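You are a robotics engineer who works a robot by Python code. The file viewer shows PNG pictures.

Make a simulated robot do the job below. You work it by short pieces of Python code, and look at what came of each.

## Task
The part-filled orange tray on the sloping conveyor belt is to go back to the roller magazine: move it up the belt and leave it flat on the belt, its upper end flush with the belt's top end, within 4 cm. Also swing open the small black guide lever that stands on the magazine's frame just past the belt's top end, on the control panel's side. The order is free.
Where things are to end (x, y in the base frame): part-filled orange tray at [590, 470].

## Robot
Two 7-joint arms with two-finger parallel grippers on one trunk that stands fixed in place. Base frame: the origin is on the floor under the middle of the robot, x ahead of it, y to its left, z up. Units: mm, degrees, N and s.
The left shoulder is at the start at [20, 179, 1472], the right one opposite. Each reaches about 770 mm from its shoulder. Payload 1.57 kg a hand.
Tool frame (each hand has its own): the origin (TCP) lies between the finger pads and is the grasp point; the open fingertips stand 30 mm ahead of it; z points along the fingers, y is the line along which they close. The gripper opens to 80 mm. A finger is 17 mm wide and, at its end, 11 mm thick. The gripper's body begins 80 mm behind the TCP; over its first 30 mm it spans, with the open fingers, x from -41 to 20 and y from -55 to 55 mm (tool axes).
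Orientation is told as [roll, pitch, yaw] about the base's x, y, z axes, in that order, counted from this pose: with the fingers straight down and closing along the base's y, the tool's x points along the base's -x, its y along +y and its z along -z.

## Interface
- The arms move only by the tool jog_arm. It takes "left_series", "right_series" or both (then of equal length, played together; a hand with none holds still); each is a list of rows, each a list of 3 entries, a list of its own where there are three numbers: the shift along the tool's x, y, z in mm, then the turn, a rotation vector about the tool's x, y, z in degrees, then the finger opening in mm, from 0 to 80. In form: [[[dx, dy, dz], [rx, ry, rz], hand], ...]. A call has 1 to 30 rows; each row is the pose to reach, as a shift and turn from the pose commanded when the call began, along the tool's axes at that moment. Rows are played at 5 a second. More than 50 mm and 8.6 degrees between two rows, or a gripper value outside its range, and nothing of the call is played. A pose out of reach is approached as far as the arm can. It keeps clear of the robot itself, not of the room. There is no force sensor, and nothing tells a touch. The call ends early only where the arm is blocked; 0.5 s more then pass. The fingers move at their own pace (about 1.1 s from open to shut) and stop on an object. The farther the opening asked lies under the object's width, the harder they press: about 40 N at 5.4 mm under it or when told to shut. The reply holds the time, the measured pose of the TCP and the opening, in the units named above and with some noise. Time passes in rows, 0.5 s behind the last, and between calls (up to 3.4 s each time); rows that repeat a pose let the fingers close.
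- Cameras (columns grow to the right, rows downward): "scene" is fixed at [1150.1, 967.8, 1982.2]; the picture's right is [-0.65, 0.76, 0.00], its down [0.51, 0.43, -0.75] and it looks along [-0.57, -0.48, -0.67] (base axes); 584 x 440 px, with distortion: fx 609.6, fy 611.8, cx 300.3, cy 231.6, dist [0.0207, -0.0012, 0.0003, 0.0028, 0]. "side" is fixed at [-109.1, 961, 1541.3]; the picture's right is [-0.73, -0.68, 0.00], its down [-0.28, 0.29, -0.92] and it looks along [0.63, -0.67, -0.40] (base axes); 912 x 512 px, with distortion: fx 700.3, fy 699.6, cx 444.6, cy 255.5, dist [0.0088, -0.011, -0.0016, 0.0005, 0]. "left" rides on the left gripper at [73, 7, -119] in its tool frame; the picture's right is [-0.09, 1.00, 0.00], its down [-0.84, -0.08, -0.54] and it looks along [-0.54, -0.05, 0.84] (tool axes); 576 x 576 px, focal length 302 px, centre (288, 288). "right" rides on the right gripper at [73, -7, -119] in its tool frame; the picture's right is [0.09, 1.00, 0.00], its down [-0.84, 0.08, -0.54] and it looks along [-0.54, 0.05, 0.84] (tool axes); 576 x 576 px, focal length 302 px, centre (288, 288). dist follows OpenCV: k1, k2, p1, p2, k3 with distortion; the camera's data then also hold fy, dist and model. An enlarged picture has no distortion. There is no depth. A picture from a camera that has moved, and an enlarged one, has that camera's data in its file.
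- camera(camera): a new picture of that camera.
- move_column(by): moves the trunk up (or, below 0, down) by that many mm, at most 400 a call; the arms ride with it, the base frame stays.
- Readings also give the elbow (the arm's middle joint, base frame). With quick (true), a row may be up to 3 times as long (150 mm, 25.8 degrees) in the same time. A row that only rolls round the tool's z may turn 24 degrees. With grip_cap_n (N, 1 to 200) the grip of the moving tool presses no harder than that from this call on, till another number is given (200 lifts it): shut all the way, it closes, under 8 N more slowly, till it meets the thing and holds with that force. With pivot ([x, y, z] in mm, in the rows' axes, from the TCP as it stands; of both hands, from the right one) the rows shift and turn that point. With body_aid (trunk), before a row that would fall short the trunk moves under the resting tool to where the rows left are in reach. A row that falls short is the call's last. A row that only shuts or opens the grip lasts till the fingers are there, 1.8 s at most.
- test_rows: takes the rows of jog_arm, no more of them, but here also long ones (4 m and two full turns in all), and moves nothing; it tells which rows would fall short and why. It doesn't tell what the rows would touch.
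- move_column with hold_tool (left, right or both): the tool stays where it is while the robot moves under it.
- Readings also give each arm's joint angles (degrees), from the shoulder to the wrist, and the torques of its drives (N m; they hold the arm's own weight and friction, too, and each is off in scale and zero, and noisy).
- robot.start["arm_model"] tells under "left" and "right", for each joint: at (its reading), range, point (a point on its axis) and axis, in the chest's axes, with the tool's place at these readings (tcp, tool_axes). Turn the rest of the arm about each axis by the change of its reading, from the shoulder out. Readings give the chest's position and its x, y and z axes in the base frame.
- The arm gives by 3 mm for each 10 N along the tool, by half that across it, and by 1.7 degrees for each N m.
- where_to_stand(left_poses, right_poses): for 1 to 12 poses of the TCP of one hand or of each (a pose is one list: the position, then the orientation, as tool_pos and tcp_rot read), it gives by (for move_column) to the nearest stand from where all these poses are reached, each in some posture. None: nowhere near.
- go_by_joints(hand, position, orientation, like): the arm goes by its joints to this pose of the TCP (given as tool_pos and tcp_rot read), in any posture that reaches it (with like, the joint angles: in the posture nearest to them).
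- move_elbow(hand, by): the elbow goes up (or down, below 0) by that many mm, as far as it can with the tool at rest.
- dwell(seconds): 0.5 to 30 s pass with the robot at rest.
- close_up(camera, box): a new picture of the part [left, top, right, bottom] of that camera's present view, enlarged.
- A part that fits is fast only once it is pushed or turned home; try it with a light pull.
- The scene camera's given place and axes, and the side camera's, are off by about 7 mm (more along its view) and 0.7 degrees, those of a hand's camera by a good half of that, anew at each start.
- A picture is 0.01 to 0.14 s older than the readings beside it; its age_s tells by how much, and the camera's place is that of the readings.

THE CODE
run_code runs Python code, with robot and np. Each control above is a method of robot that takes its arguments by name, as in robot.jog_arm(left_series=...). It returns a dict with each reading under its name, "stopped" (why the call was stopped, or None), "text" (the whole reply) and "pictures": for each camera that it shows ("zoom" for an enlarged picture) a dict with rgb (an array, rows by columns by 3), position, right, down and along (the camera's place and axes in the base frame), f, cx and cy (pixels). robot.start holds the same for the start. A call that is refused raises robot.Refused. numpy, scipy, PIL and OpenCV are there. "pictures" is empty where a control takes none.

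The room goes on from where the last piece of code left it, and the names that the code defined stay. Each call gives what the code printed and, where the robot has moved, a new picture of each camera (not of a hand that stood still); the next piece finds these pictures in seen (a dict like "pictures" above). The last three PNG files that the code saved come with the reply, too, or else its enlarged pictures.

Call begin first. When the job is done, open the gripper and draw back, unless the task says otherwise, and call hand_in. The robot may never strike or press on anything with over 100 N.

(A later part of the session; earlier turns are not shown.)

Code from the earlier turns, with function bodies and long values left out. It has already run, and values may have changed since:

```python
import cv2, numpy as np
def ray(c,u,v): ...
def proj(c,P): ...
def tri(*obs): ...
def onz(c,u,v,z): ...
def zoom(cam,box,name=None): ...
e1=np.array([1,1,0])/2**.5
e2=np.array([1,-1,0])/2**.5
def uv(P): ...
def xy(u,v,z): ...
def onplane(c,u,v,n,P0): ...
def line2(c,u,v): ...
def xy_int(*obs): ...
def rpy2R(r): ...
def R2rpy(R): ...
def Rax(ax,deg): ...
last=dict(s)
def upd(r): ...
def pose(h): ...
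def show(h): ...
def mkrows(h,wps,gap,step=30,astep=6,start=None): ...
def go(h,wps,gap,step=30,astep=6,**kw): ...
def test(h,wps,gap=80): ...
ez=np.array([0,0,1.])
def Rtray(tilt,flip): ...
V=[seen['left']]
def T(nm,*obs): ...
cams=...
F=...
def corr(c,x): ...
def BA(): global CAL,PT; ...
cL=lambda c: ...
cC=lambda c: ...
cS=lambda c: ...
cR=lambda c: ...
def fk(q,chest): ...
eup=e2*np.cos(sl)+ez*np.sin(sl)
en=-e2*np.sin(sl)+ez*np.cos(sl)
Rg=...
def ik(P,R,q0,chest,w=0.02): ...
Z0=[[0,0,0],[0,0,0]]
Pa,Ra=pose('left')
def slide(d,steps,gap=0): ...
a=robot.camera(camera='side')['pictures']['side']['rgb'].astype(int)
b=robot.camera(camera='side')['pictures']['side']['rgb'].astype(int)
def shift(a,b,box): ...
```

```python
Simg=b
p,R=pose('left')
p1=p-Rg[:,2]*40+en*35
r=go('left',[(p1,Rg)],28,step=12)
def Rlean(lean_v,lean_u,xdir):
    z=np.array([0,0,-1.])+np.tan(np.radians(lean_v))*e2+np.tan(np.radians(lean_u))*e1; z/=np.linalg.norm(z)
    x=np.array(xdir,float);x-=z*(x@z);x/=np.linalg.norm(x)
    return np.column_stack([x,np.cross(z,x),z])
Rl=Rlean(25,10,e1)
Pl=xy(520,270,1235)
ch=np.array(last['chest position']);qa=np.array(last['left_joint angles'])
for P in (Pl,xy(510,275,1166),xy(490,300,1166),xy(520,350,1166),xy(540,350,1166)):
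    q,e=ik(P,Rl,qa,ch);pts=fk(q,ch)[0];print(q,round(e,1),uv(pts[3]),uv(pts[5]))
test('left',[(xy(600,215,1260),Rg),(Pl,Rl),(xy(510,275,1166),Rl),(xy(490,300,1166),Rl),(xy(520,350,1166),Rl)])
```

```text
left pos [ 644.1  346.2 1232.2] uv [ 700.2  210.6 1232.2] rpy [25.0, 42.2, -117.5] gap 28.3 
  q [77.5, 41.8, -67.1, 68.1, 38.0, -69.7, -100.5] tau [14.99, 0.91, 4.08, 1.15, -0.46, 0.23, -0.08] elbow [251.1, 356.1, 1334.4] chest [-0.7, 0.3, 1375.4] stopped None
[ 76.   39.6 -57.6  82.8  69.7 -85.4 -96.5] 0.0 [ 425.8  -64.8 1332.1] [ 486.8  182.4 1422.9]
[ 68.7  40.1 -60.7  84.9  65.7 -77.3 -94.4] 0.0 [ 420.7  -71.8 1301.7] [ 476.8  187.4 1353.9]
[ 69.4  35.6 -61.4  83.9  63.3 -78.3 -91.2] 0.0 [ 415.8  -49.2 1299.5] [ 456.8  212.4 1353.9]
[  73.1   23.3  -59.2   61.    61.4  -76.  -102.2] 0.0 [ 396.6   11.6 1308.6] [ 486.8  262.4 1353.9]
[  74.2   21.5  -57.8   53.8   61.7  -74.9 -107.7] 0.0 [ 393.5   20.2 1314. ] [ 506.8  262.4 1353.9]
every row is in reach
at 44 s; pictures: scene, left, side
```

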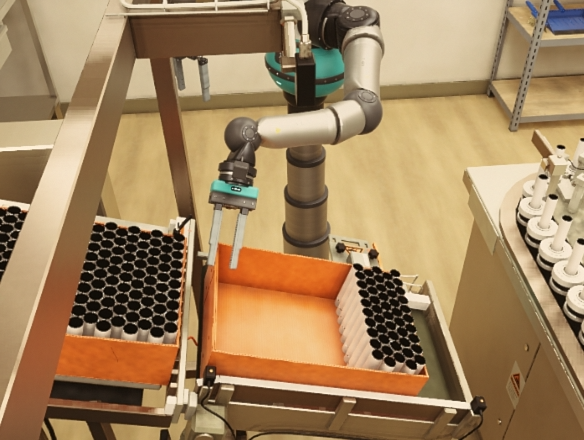

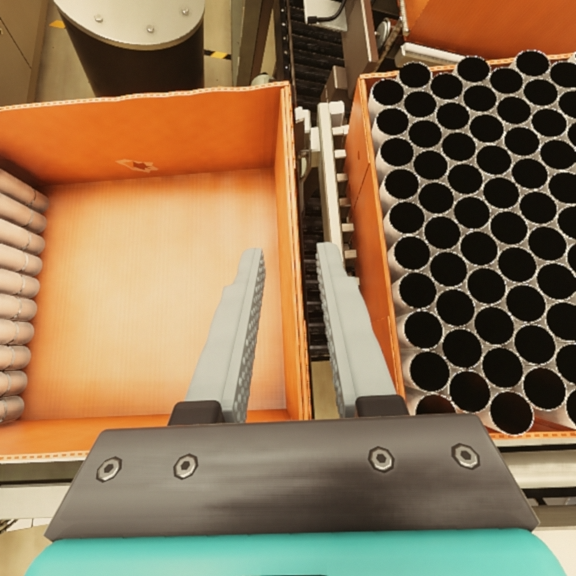

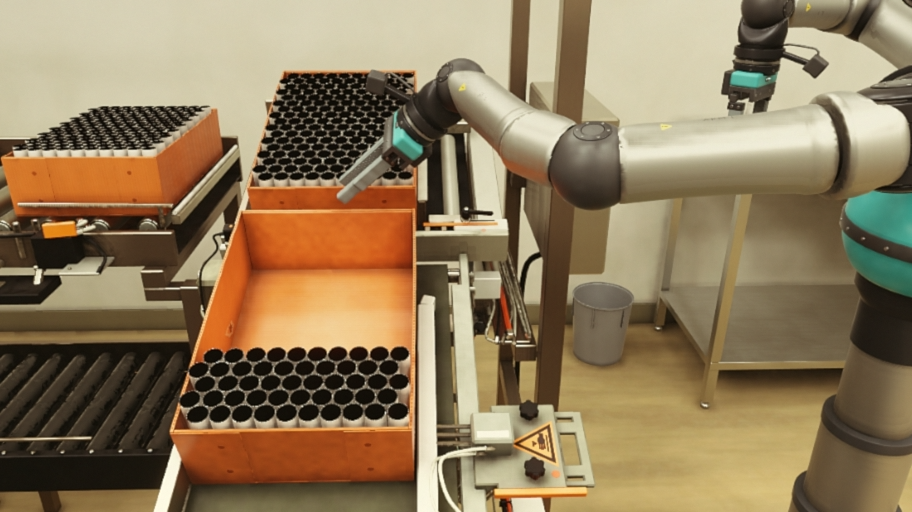

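```python
Rl=Rlean(25,5,e1)
r=go('left',[(xy(620,205,1262),Rg),(xy(515,268,1222),Rl)],70,step=20,astep=5)
r=upd(robot.dwell(seconds=0.5))
c=robot.camera(camera='left')['pictures']['left'];h=proj(cL(c),PT['hub']);print(h)
Z5=zoom('left',[int(h[0]-70),int(h[1]-50),int(h[0]+70),int(h[1]+90)],'a.png')
print(proj(cL(Z5),PT['hub']),proj(cL(Z5),PT['tip']))
```

```text
left pos [ 553.   174.3 1221.3] uv [ 514.3  267.8 1221.3] rpy [25.0, 4.0, -133.5] gap 70.4 
  q [75.6, 40.0, -57.5, 80.7, 74.6, -85.2, -99.6] tau [13.76, 2.04, 4.88, 1.17, 0.12, 0.38, -0.04] elbow [253.8, 345.5, 1325.4] chest [-0.2, 0.6, 1368.6] stopped None
[307.3 204.6]
[289.4 208. ] [174.6 466.2]
at 48 s; pictures: scene, left, side, a.png
```

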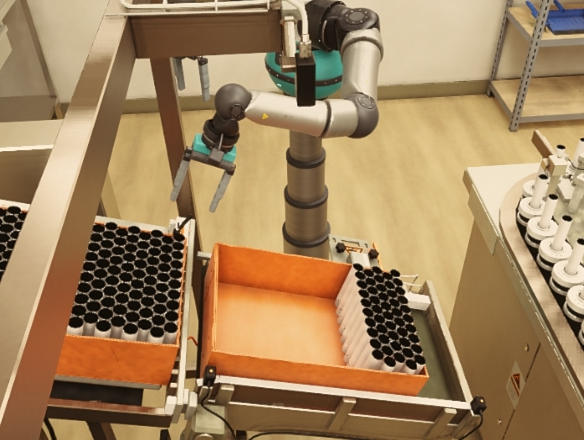

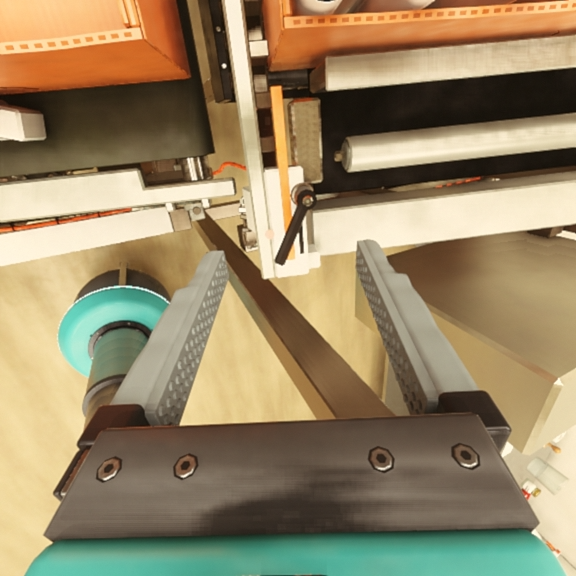

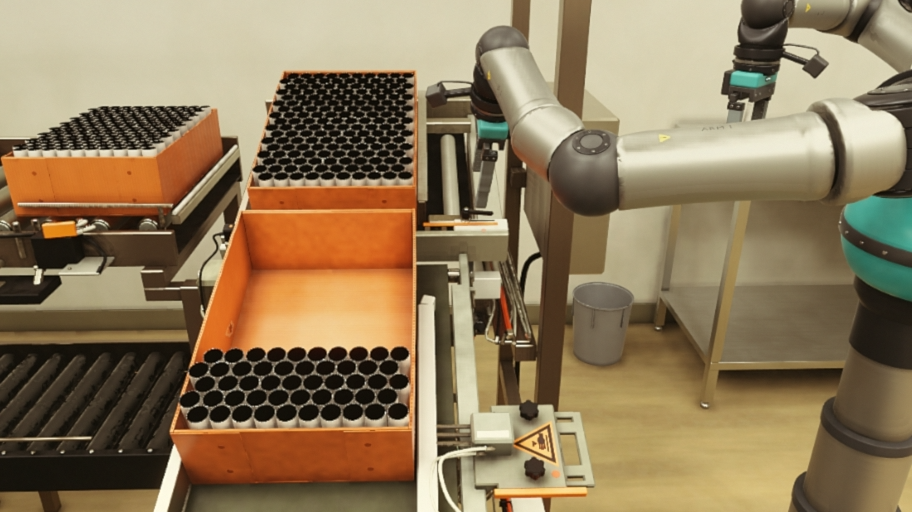

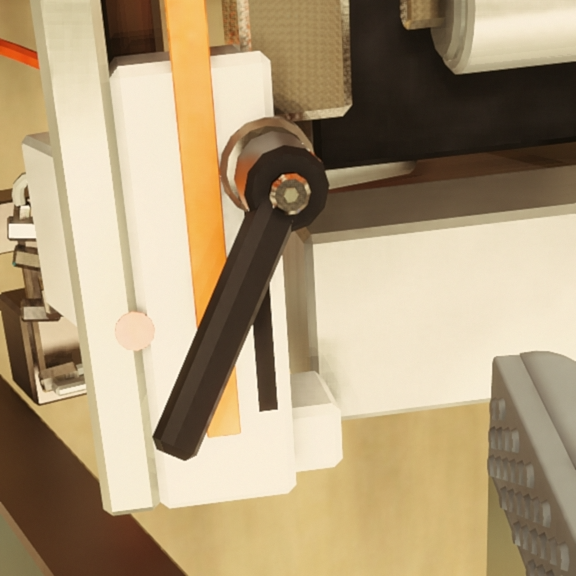

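```python
cams['Z5']=(Z5,'L');cams['V3']=(V[3],'L')
F['hub'].append(('Z5',290,194));F['tip'].append(('Z5',176,448));F['dot'].append(('Z5',134,330))
F['strip']=[('Z5',224,435),('zs',550,181),('zr',206,210)]
F['blk']=[('Z5',293,488),('zs',581,170)]
BA()
Z6=zoom('left',[190,200,390,320],'a.png')
p,R=pose('left');g=last['left_finger_gap']/2
for sy in(-1,1):
    for sx in (8.5,-8.5): print(sy,sx,proj(cL(Z6),p+R@[sx,sy*g,30]),proj(Z6,p+R@[sx,sy*g,30]))
zs2=zoom('side',[440,185,520,245],'b.png')
```

```text
Atop [ 617.3  117.5 1143.2] [0.6 3.4 1.3 0.8 0.7 1.4 0.7]
Btop [ 874.5  117.1 1142.9] [1.8 2.3 0.5 0.2 0.1]
Abot [ 615.2  151.  1052.1] [0.2 0.2]
h1 [ 664.9  127.6 1118.9] [0.7 0.4 0.3]
h2 [ 665.2  142.5 1070.9] [0.5 0.8 0.3]
h3 [ 825.   127.  1118.2] [1.2 1.  1.1 0.7]
h4 [ 825.7  141.8 1070. ] [2.2 1.1 0.4 0.2]
hub [ 534.9  314.5 1148.6] [1.3 0.9 0.5 0.3 0.3]
dot [ 507.5  294.5 1118.6] [0.5 0.3 0.6 2.1 0.5]
tip [ 495.   288.6 1150. ] [0.7 0.4 0.8 2.1 0.7 1.1]
step [ 562.6  210.8 1074.6] [1.4 2.3 0.7]
strip [ 484.1  309.2 1124.8] [0.3 0.3 0.1]
blk [ 467.8  324.  1124.4] [0.5 0.5]
L [-2.15, -3.14, -0.15, -0.15, -0.11, -0.68]
C [-6.01, -1.27, 2.99, 0.02, -0.19, 0.33]
S [1.36, -0.72, 2.63, -0.17, -0.21, -0.03]
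R [6.31, -3.21, 1.25, 0.31, 0.39, -0.28]
-1 8.5 [104.9 259.1] [ 90.5 246.7]
-1 -8.5 [121.2 336.1] [108.2 324.5]
1 8.5 [479.8 232.5] [465.  215.5]
1 -8.5 [476.2 312.6] [463.  296.5]
at 48 s; pictures: a.png, b.png
```

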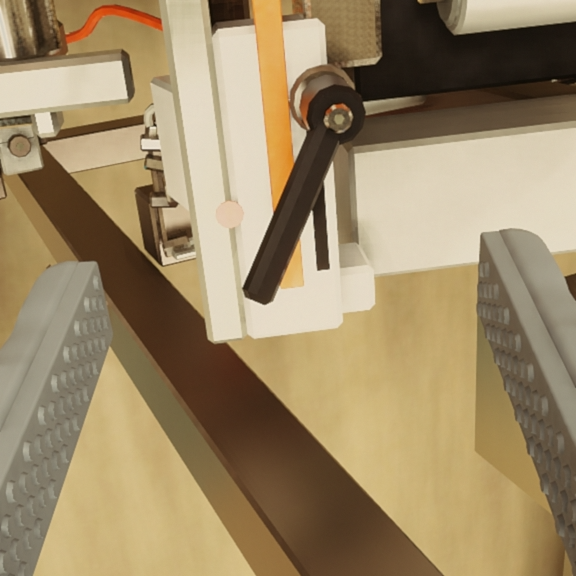

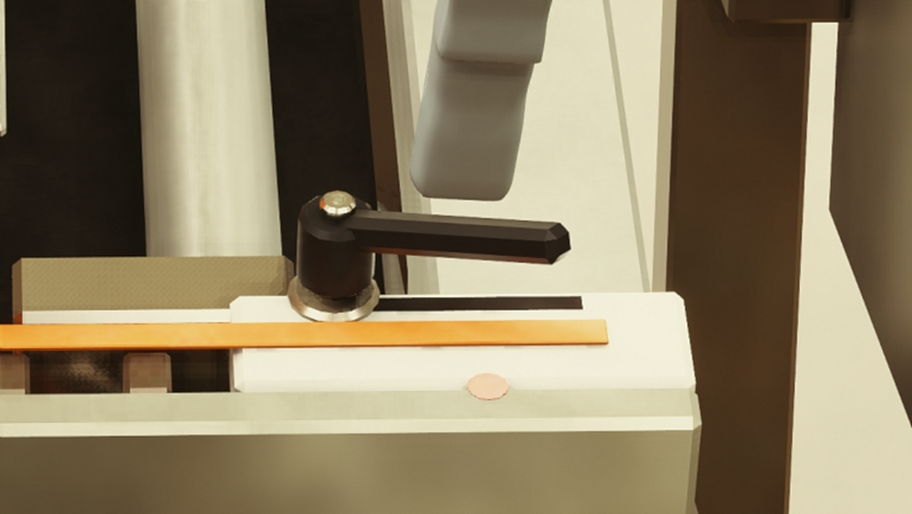

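```python
hub=PT['hub'].copy(); dd=PT['tip']-hub; th0=np.degrees(np.arctan2(dd[1],dd[0]))%360; print(th0)
Rl=Rlean(20,3,e1)
def push_pose(th,sgn=1,r=34,ztip=1136,back=0):
    t=np.radians(th);d=np.array([np.cos(t),np.sin(t),0]);n=sgn*np.array([-np.sin(t),np.cos(t),0])
    sup=8.5*abs(n@e1)+11.7*abs(n@e2)
    c=hub+r*d-n*(4.5+sup+back);c[2]=1147
    z=Rl[:,2];tip=c+z*(ztip-1147)/z[2]
    return tip-30*z
P0=push_pose(th0,back=7);print(uv(P0))
test('left',[(P0+ez*35,Rl),(P0,Rl)]+[(push_pose(th0+a),Rl) for a in (0,30,60,90,120)],0)
r=upd(robot.jog_arm(left_series=[Z0+[0]]*2))
r=go('left',[(P0+ez*35,Rl)],0,step=12,astep=3)
r=go('left',[(P0,Rl)],0,step=7)
print(uv(P0))
zs2=zoom('side',[440,185,520,245],'b.png')
Z6=zoom('left',[210,170,370,330],'a.png')
```

```text
192.03125421365357
[ 519.6  268.  1164.2]
every row is in reach
left pos [ 555.2  179.6 1201.2] uv [ 519.6  265.6 1201.2] rpy [20.1, 2.7, -133.7] gap 0.0 
  q [75.9, 37.2, -59.4, 74.7, 74.3, -87.4, -102.1] tau [13.79, 1.89, 4.61, 1.7, 0.06, 0.35, 0.05] elbow [262.8, 337.2, 1324.9] chest [-0.0, 0.3, 1368.6] stopped None
left pos [ 558.5  177.4 1162.6] uv [ 520.4  269.5 1162.6] rpy [20.0, 2.7, -134.2] gap 0.0 
  q [72.0, 36.9, -60.2, 73.9, 72.6, -83.3, -103.5] tau [14.16, 1.94, 4.63, 1.86, 0.19, 0.25, 0.02] elbow [262.5, 331.0, 1307.6] chest [-0.1, 0.5, 1368.6] stopped None
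[ 519.6  268.  1164.2]
at 53 s; pictures: scene, left, side, b.png, a.png
```

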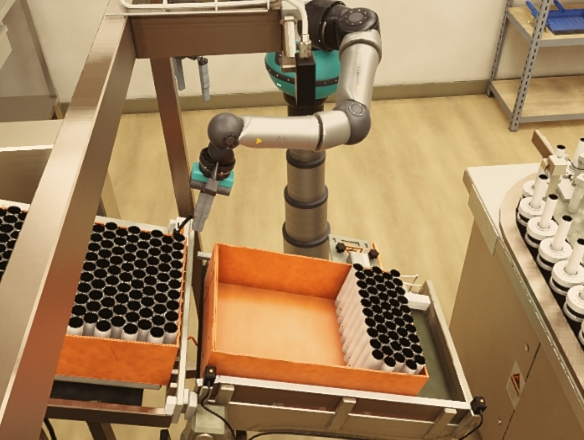

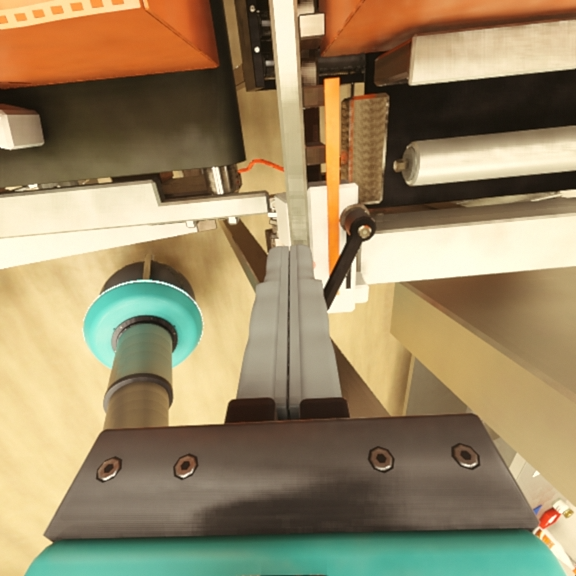

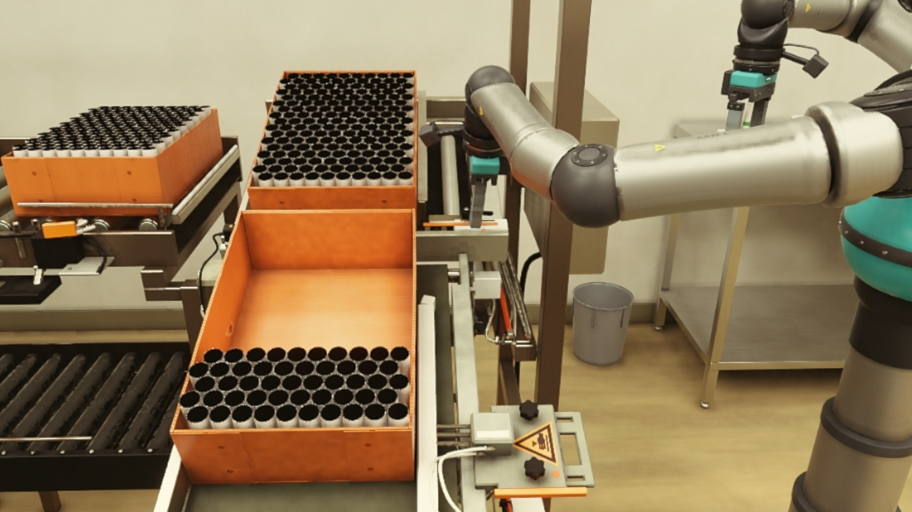

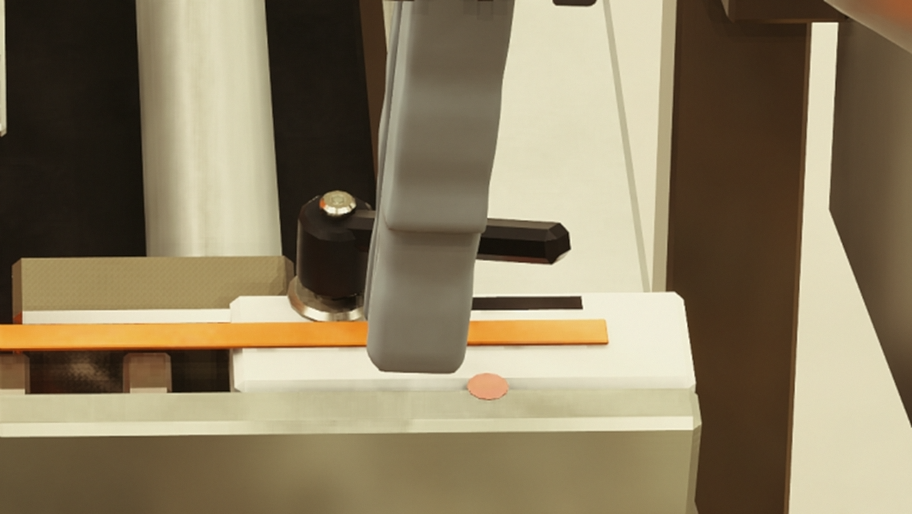

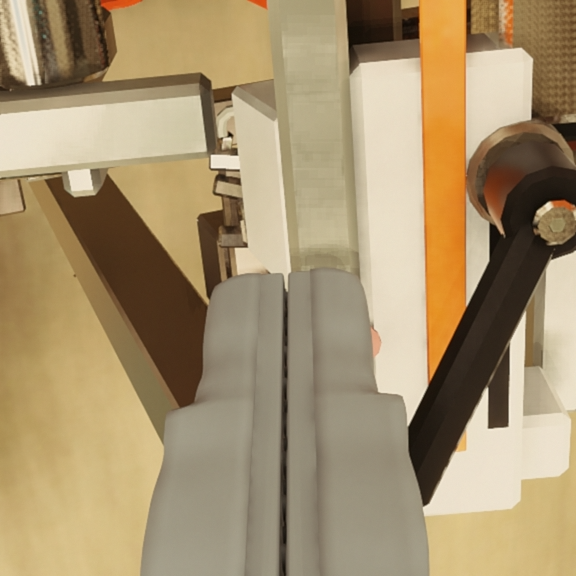

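```python
def avg(n=5):
    ps=[];ts=[]
    for i in range(n):
        r=robot.camera(camera='side')
        if 'left_tool_pos' not in r: r=robot.dwell(seconds=0.5)
        ps.append(r['left_tool_pos']);ts.append(r['left_joint torques'])
    return np.mean(ps,0),np.round(np.mean(ts,0),2)
cmd,tau0=avg();print(uv(cmd),tau0.tolist())
def cmove(pts,step=2.5,gap=0):
    global cmd
    rows=mkrows('left',[(p,Rl) for p in pts],gap,step,start=(cmd,Rl));assert len(rows)<=30
    r=upd(robot.jog_arm(left_series=rows));cmd=np.array(pts[-1]);
    p,t=avg(3);print('stopped',r['stopped'],'dev',uv(p-cmd),'rpy',last['left_tcp_rot'],'dtau',np.round(t-tau0,2).tolist())
def look():
    global zs2,Z6,zc2
    zs2=zoom('side',[440,185,520,245],'b.png')
    c=robot.camera(camera='left')['pictures']['left'];h=proj(cL(c),hub)
    Z6=zoom('left',[int(h[0]-100),int(h[1]-60),int(h[0]+100),int(h[1]+140)],'a.png')
    zc2=zoom('scene',[140,195,220,255],'c.png')
cmove([push_pose(th0,r=36),push_pose(th0+8,r=36)])
look()
```

```text
[ 520.3  269.5 1163. ] [14.41, 1.66, 4.66, 1.63, 0.17, 0.23, 0.0]
stopped None dev [ 2.7 -0.8 -1.3] rpy [19.9, 2.8, -134.0] dtau [0.28, -2.34, 0.31, 1.17, 0.75, 0.3, -0.02]
at 58 s; pictures: scene, left, side, b.png, a.png, c.png
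```

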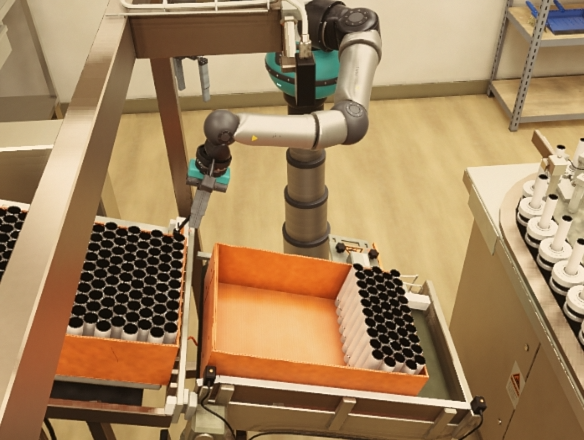

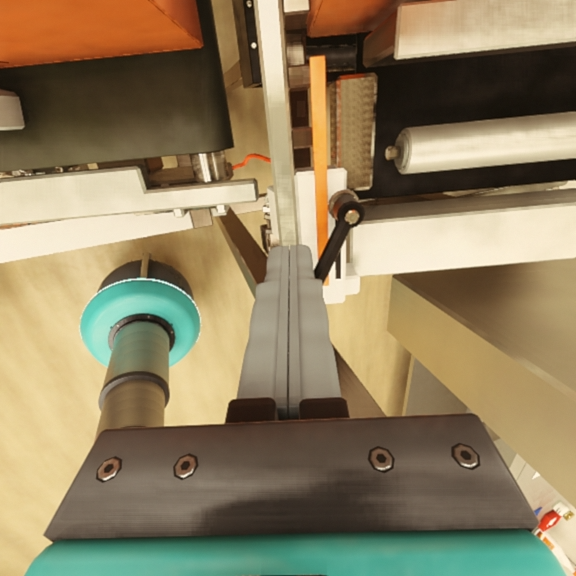

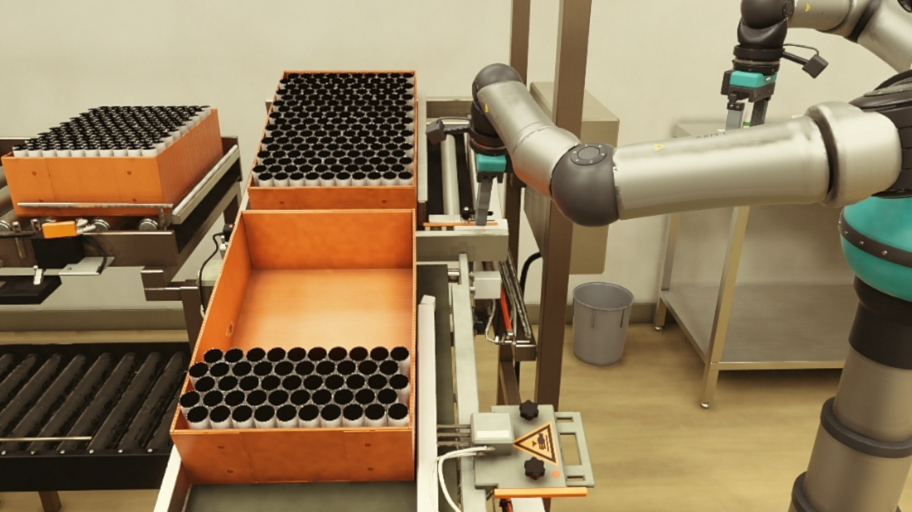

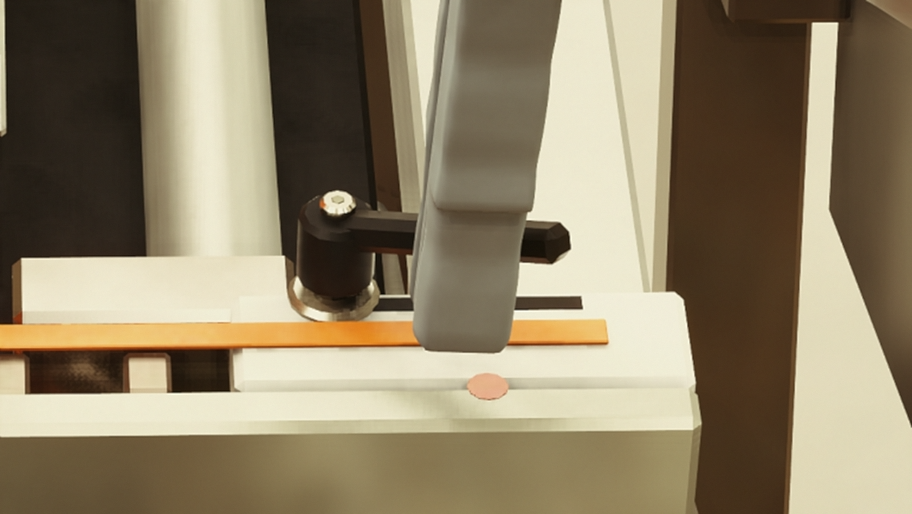

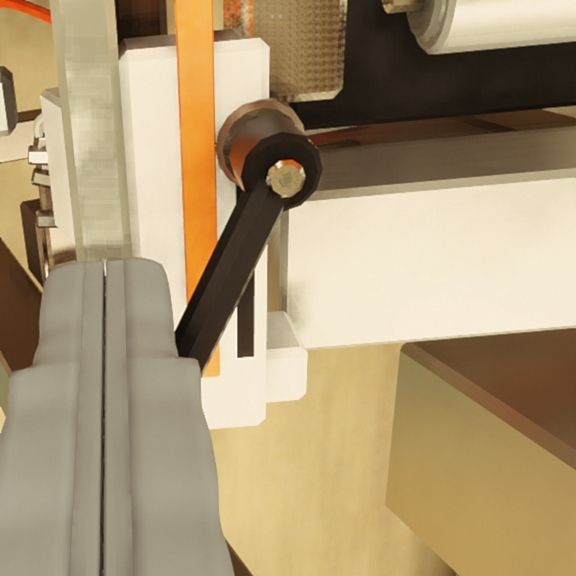

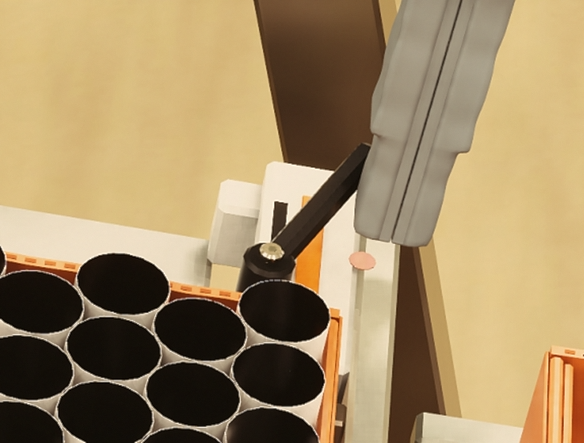

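```python
def force(dt):
    q=np.array(last['left_joint angles']);ch=np.array(last['chest position'])
    def tip(q):
        _,t,R=fk(q,ch);return t+R[:,2]*20
    J=np.array([(tip(q+np.eye(7)[i]*0.1)-tip(q))/np.radians(0.1)/1000 for i in range(7)])
    w=np.array([0.4,0.4,0.7,0.8,4,4,4.])
    return np.linalg.lstsq(J*w[:,None],np.array(dt)*w,rcond=None)[0]
print(uv(force([0.28,-2.34,0.31,1.17,0.75,0.3,-0.02])))
def cmove(pts,step=2.5,gap=0):
    global cmd
    rows=mkrows('left',[(p,Rl) for p in pts],gap,step,start=(cmd,Rl));assert len(rows)<=30
    r=upd(robot.jog_arm(left_series=rows));cmd=np.array(pts[-1]);
    p,t=avg(3);Fo=force(t-tau0);print('stopped',r['stopped'],'dev',uv(p-cmd),'dtau',np.round(t-tau0,2).tolist(),'F uv',uv(Fo));return Fo
cmove([push_pose(th0+13,r=36)],step=1.5)
look()
```

```text
[-3.   1.8  0.9]
stopped None dev [ 3.5 -3.2  0.1] dtau [-0.6, -4.77, -0.05, 2.12, 1.56, 0.66, -0.04] F uv [-6.1  4.7 -0.7]
at 61 s; pictures: scene, side, b.png, a.png, c.png
```

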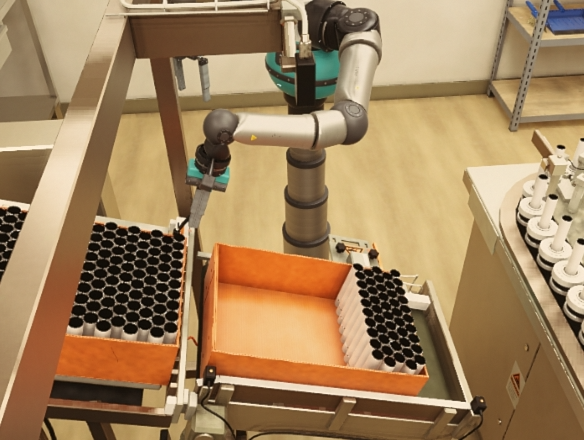

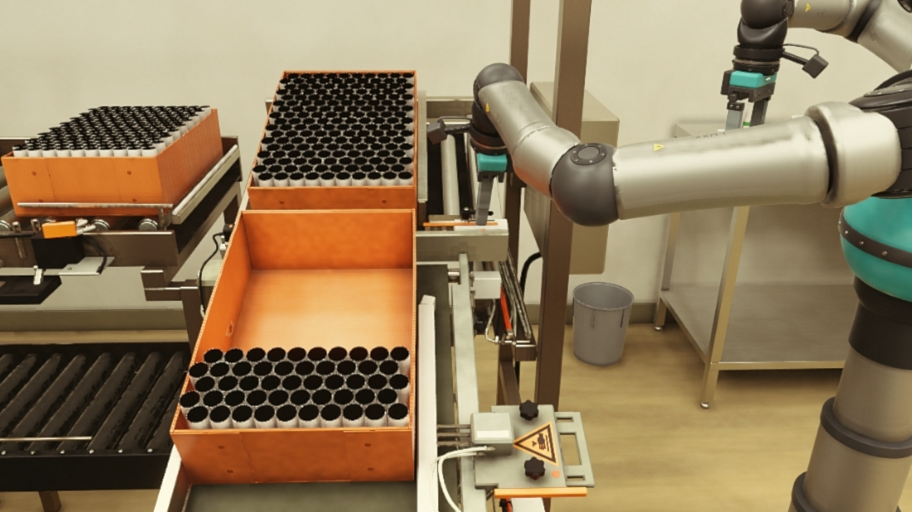

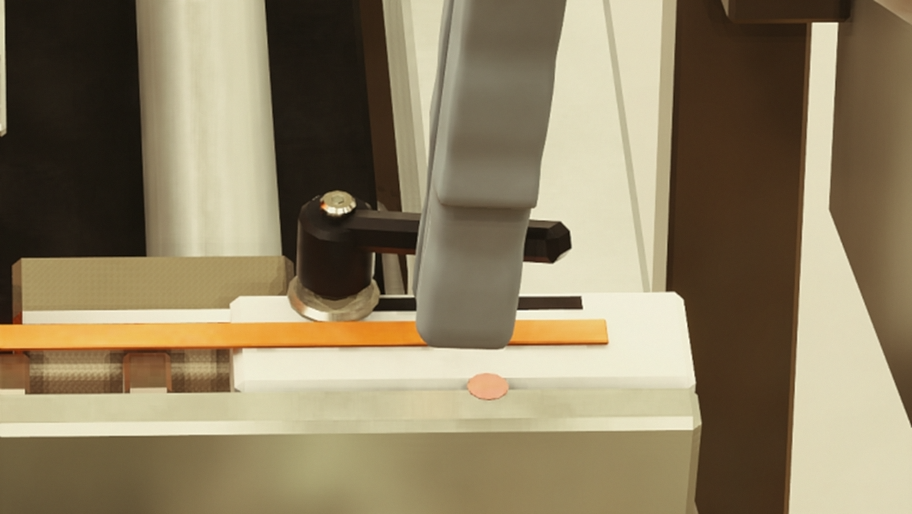

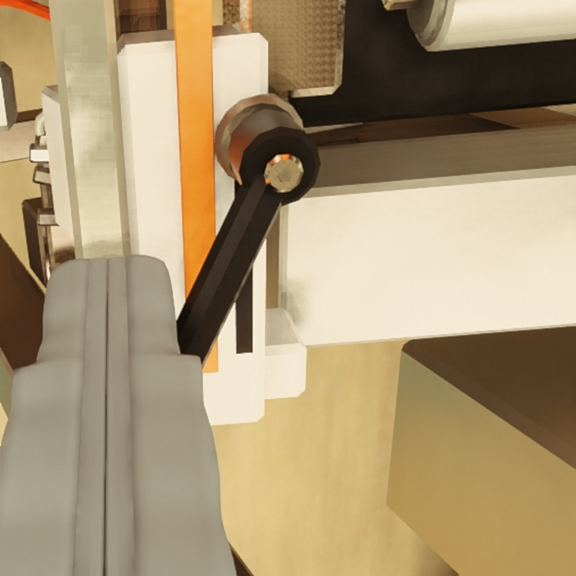

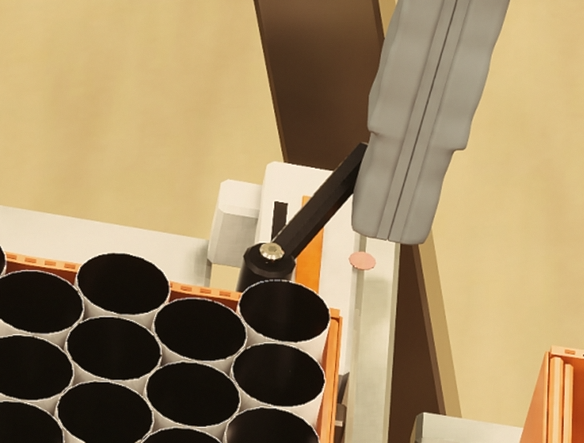

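```python
Pb=push_pose(th0,r=36,back=6)
cmove([Pb],step=4)
zs3=zoom('side',[440,185,520,245],'d.png')
Pc=push_pose(th0,sgn=-1,r=36,back=7);print(uv(Pc))
cmove([Pb+ez*32,Pc+ez*32,Pc],step=7)
p,tau0=avg();print(uv(p-cmd))
look()
```

```text
stopped None dev [-0.8 -0.2  0.5] dtau [-0.19, 0.21, -0.15, -0.19, -0.01, 0.0, -0.01] F uv [ 0.1  0.1 -0.5]
[ 489.7  310.4 1164.2]
stopped None dev [ 0.3 -0.3 -1.3] dtau [0.52, -0.49, -0.28, 0.15, -0.04, 0.01, 0.0] F uv [0.1 0.1 0. ]
[ 0.3 -0.3 -1.3]
at 71 s; pictures: scene, left, side, b.png, a.png, c.png
```

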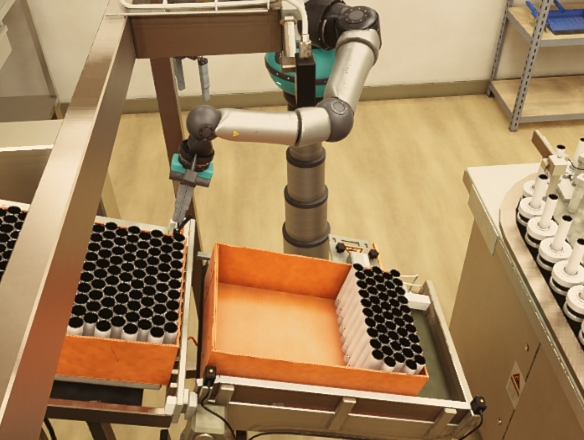

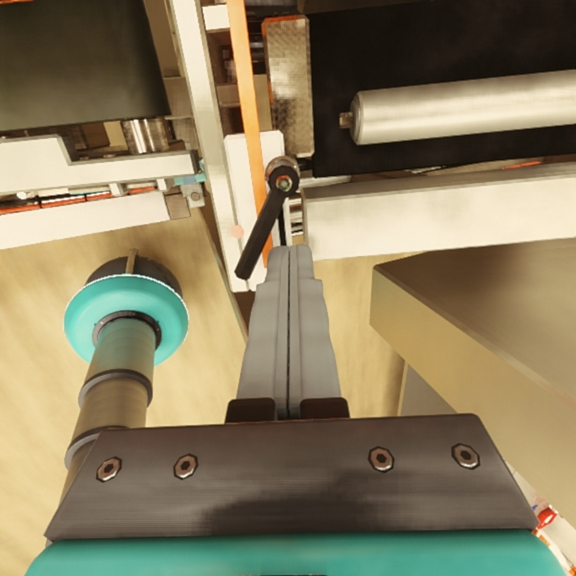

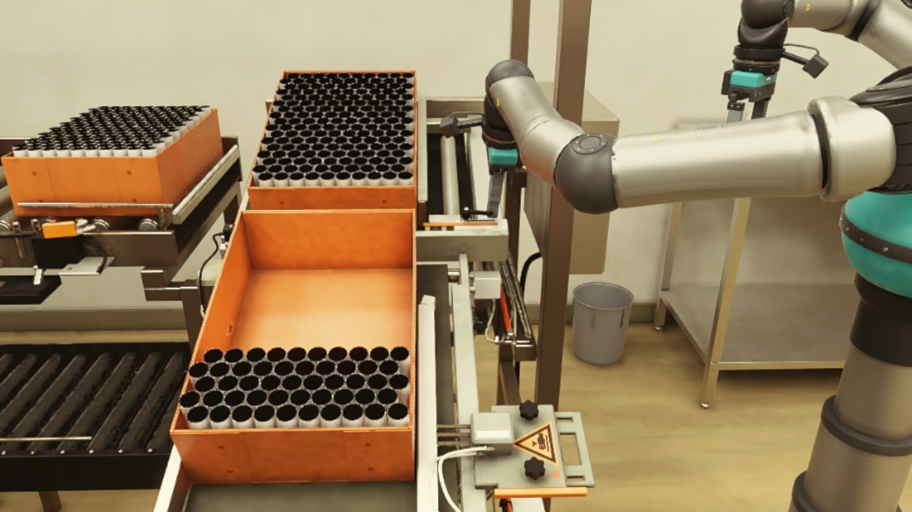

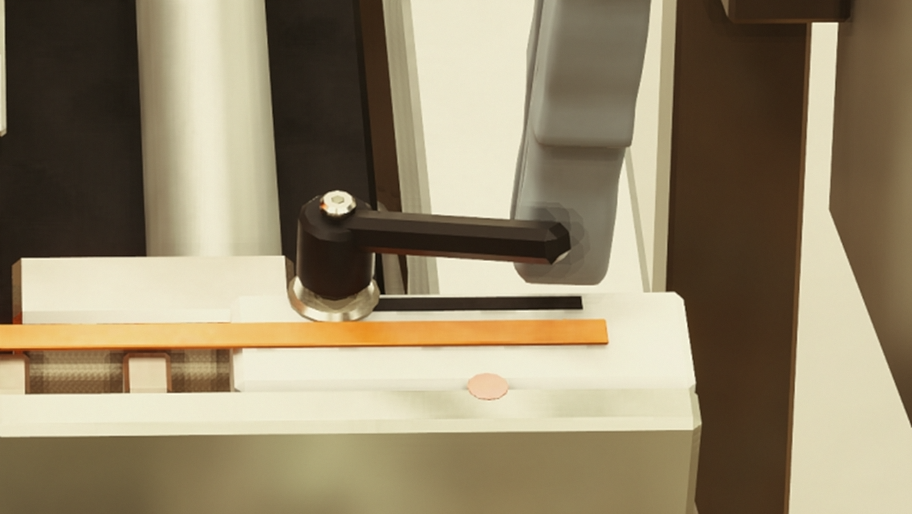

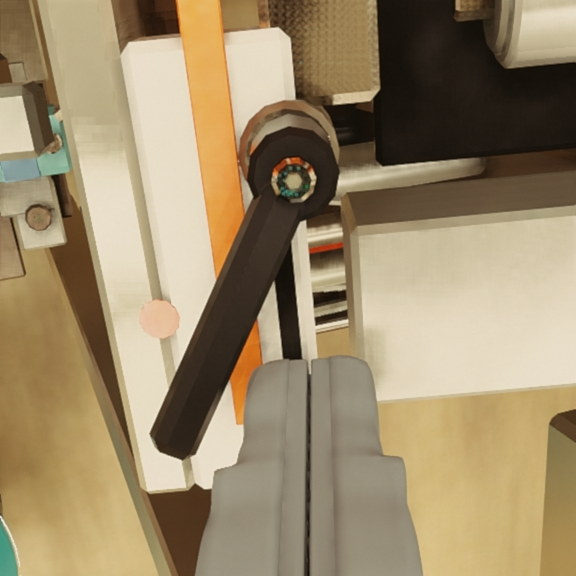

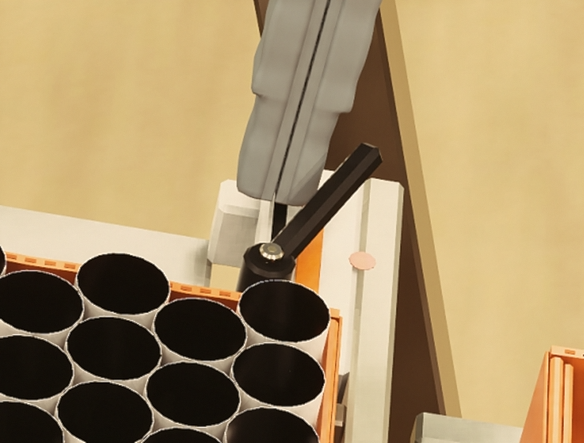

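```python
for a in (0,6,11,16):
    print(a,end=' ');Fo=cmove([push_pose(th0-a,sgn=-1,r=36)],step=2)
    if np.linalg.norm(Fo)>7: break
look()
```

```text
0 stopped None dev [-1.2  2.2 -2.3] dtau [0.41, 1.49, -0.03, -0.6, -0.54, -0.27, -0.01] F uv [ 2.1 -1.8  0.5]
6 stopped None dev [-0.5  5.1 -1.2] dtau [-0.74, 3.62, -0.48, -0.85, -0.26, -1.64, 0.05] F uv [-0.2 -8.3  1.5]
at 76 s; pictures: scene, left, side, b.png, a.png, c.png
```

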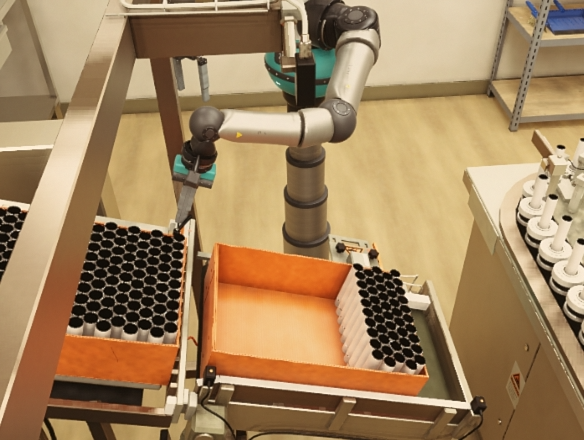

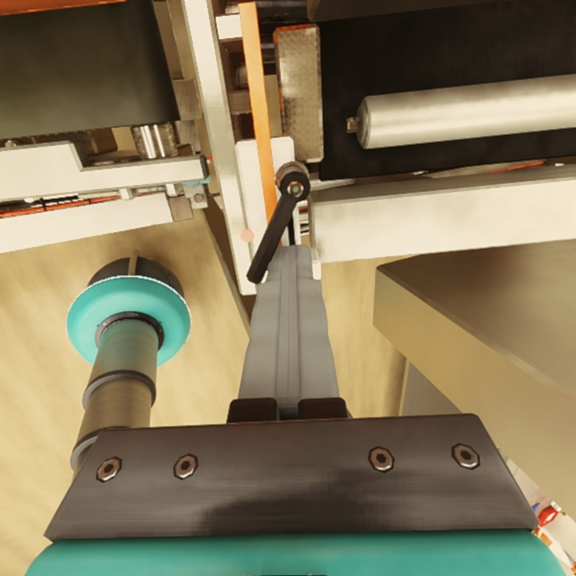

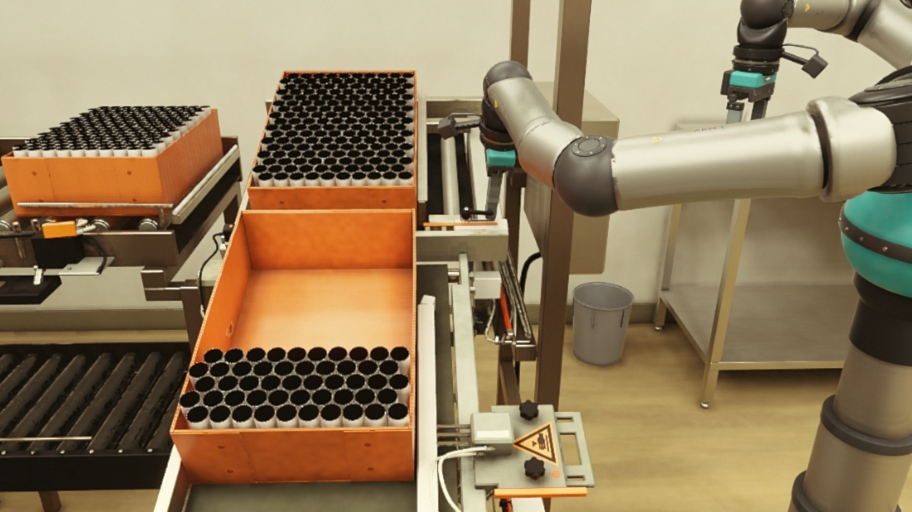

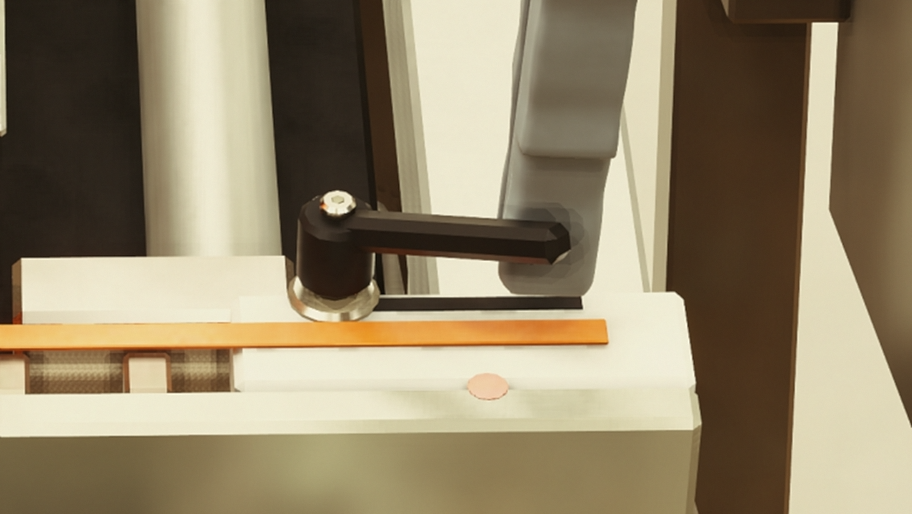

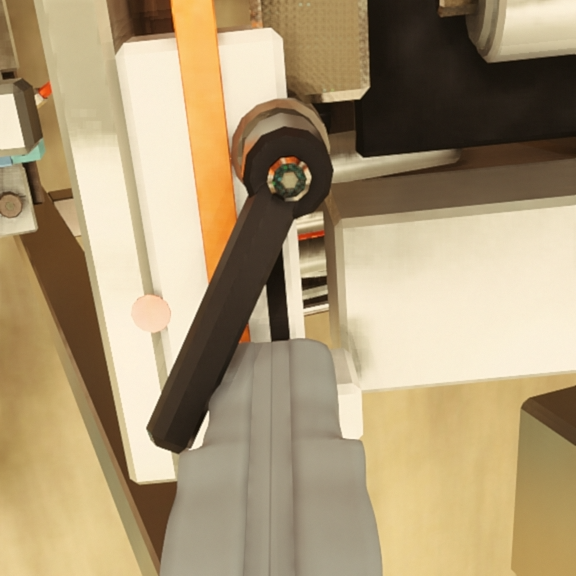

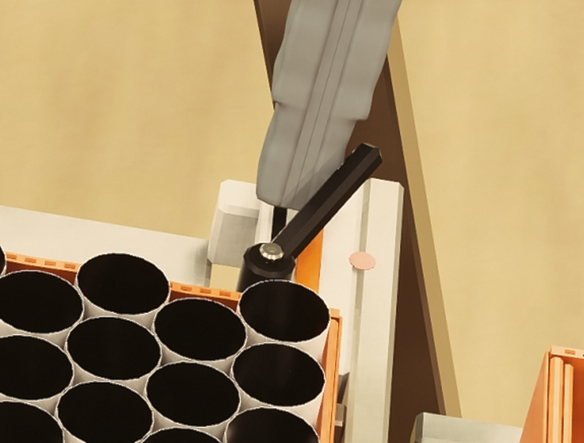

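```python
def tipshift(a,b,box=(500,212,580,270)):
    l,t,rr,bb=box
    m=lambda x:(x['rgb'][t:bb,l:rr].astype(int).sum(2)<170)
    return [np.argwhere(m(x)).mean(0).round(2).tolist() for x in(a,b)]
print(tipshift(zs3,zs2))
cmove([Pc],step=4)
Pb=push_pose(th0,r=39,back=7)
cmove([Pc+ez*32,Pb+ez*32,Pb],step=7)
p,tau0=avg()
for a in (5,13,17,21,25,29):
    print(a,end=' ');Fo=cmove([push_pose(th0+a,r=39)],step=2)
    if np.linalg.norm(Fo)>17: break
look()
```

```text
[[31.12, 33.54], [28.9, 34.06]]
stopped None dev [ 0.6 -0.1 -0.7] dtau [-0.05, 0.01, -0.07, -0.05, 0.02, -0.01, 0.0] F uv [-0.1  0.  -0.2]
stopped None dev [-0.5  1.2  0.5] dtau [-0.61, 0.7, 0.19, -0.1, 0.03, 0.01, -0.01] F uv [-0.   0.  -0.1]
5 stopped None dev [-0.9 -0.4  0. ] dtau [-0.14, -2.03, -0.05, 0.74, 0.57, 0.16, -0.02] F uv [-2.3  1.3 -0.2]
13 stopped None dev [ 4.1 -3.1 -0.2] dtau [-0.82, -5.22, -0.29, 2.27, 1.66, 0.72, -0.02] F uv [-6.5  5.2 -1.2]
17 stopped None dev [ 4.6 -4.   0.1] dtau [-0.56, -6.69, 0.05, 2.75, 2.02, 1.19, -0.03] F uv [-7.6  7.5 -1.1]
21 stopped None dev [-0.7  1.3  0. ] dtau [0.08, -1.0, 0.04, 0.39, 0.26, 0.17, -0.02] F uv [-1.  1.  0.]
25 stopped None dev [-1.  -1.1 -0.3] dtau [0.34, -2.1, 0.35, 0.34, 0.37, 0.43, -0.02] F uv [-1.3  2.2  0.1]
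29 stopped None dev [-0.3 -1.3  0.1] dtau [-0.08, -2.29, 0.07, 0.71, 0.47, 0.43, -0.0] F uv [-1.7  2.5 -0.5]
at 101 s; pictures: scene, left, side, b.png, a.png, c.png
```

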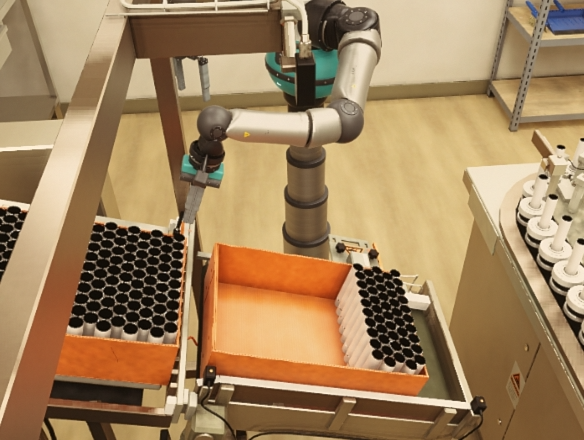

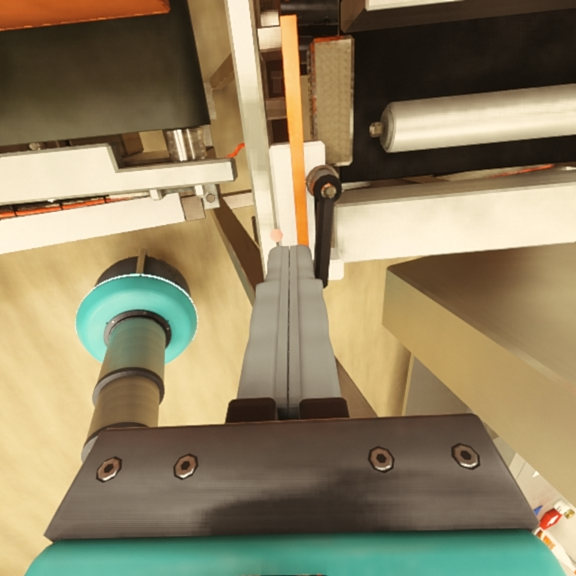

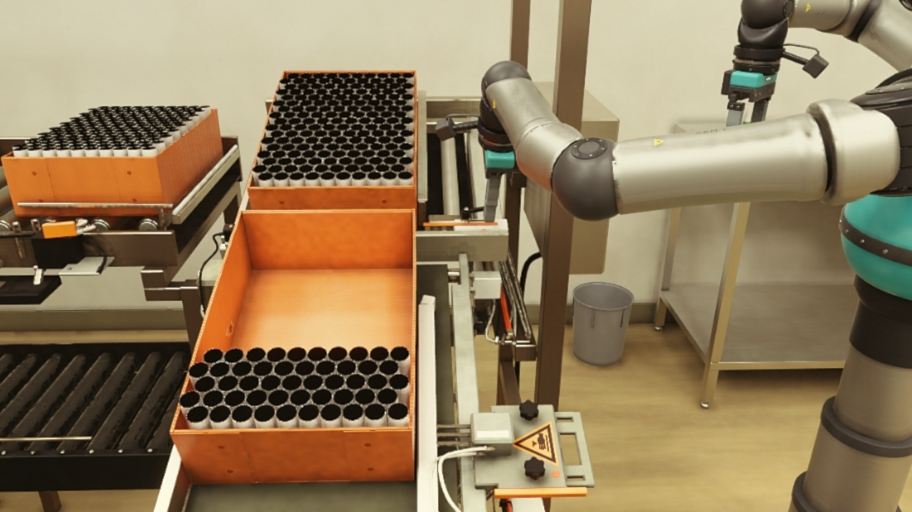

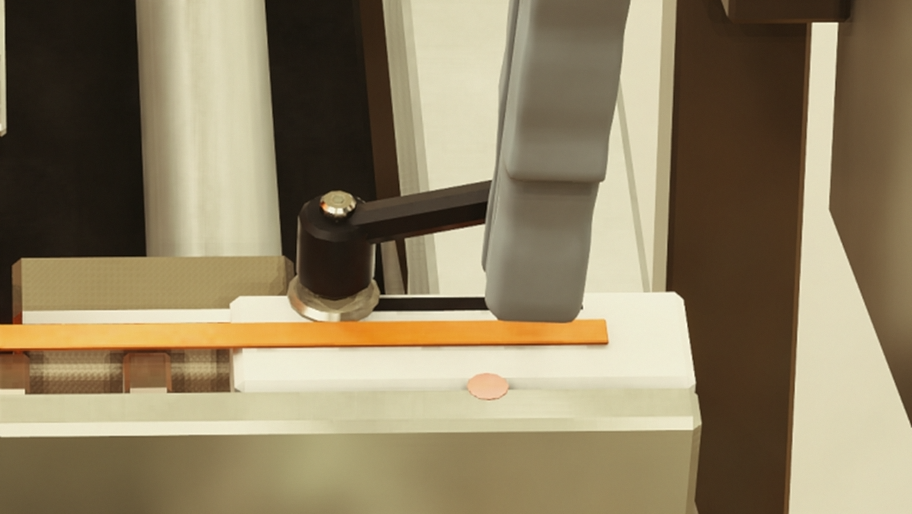

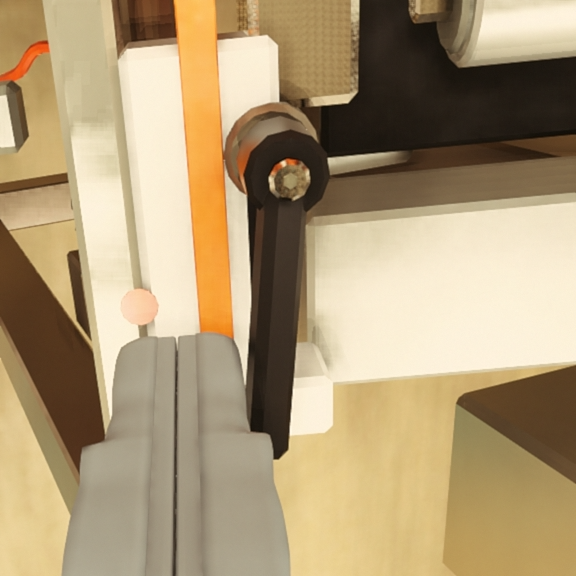

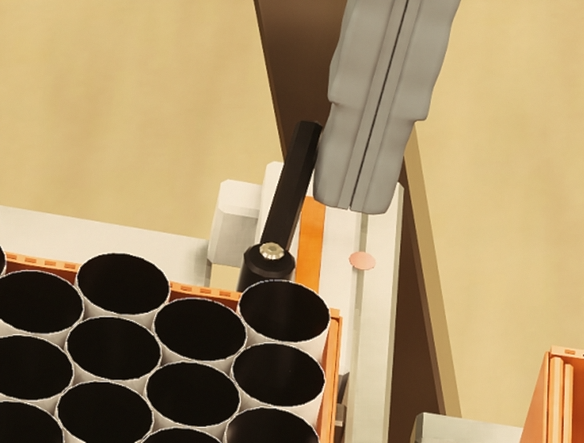

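```python
for a in range(35,78,6):
    print(a,end=' ');Fo=cmove([push_pose(th0+a,r=35)],step=2)
    if np.linalg.norm(Fo)>6.5: break
look()
```

```text
35 stopped None dev [-1.6 -1.4 -0.1] dtau [0.58, -1.27, 0.34, -0.2, -0.21, 0.58, 0.03] F uv [ 1.3  2.7 -0.4]
41 stopped None dev [-1.1 -1.3 -0.9] dtau [0.18, -2.64, -0.08, 0.23, 0.26, 0.73, -0.04] F uv [-0.5  4.1 -1.6]
47 stopped None dev [-0.1 -1.3 -0.6] dtau [0.08, -3.21, -0.03, 0.66, 0.52, 0.76, -0.04] F uv [-1.6  4.4 -1.4]
53 stopped None dev [-0.9 -1.8 -2. ] dtau [0.58, -2.99, 0.02, 0.65, 0.46, 0.68, -0.03] F uv [-1.5  3.7 -0.7]
59 stopped None dev [ 0.3 -1.  -0.1] dtau [0.57, -2.68, -0.02, 0.48, 0.27, 0.76, -0.05] F uv [-0.6  4.1 -1. ]
65 stopped None dev [-0.6 -0.5 -0.7] dtau [1.38, -2.63, 0.33, 0.66, 0.22, 0.71, -0.05] F uv [-0.5  3.3  0.6]
71 stopped None dev [-0.8 -2.   0.5] dtau [0.88, -3.1, 0.05, 0.74, 0.21, 1.03, -0.05] F uv [-0.1  5.3 -1. ]
77 stopped None dev [-1.7 -6.5  0.8] dtau [1.39, -4.74, 0.34, 0.7, 0.06, 2.12, -0.06] F uv [ 1.6 10.6 -2.5]
at 119 s; pictures: scene, left, side, b.png, a.png, c.png
```

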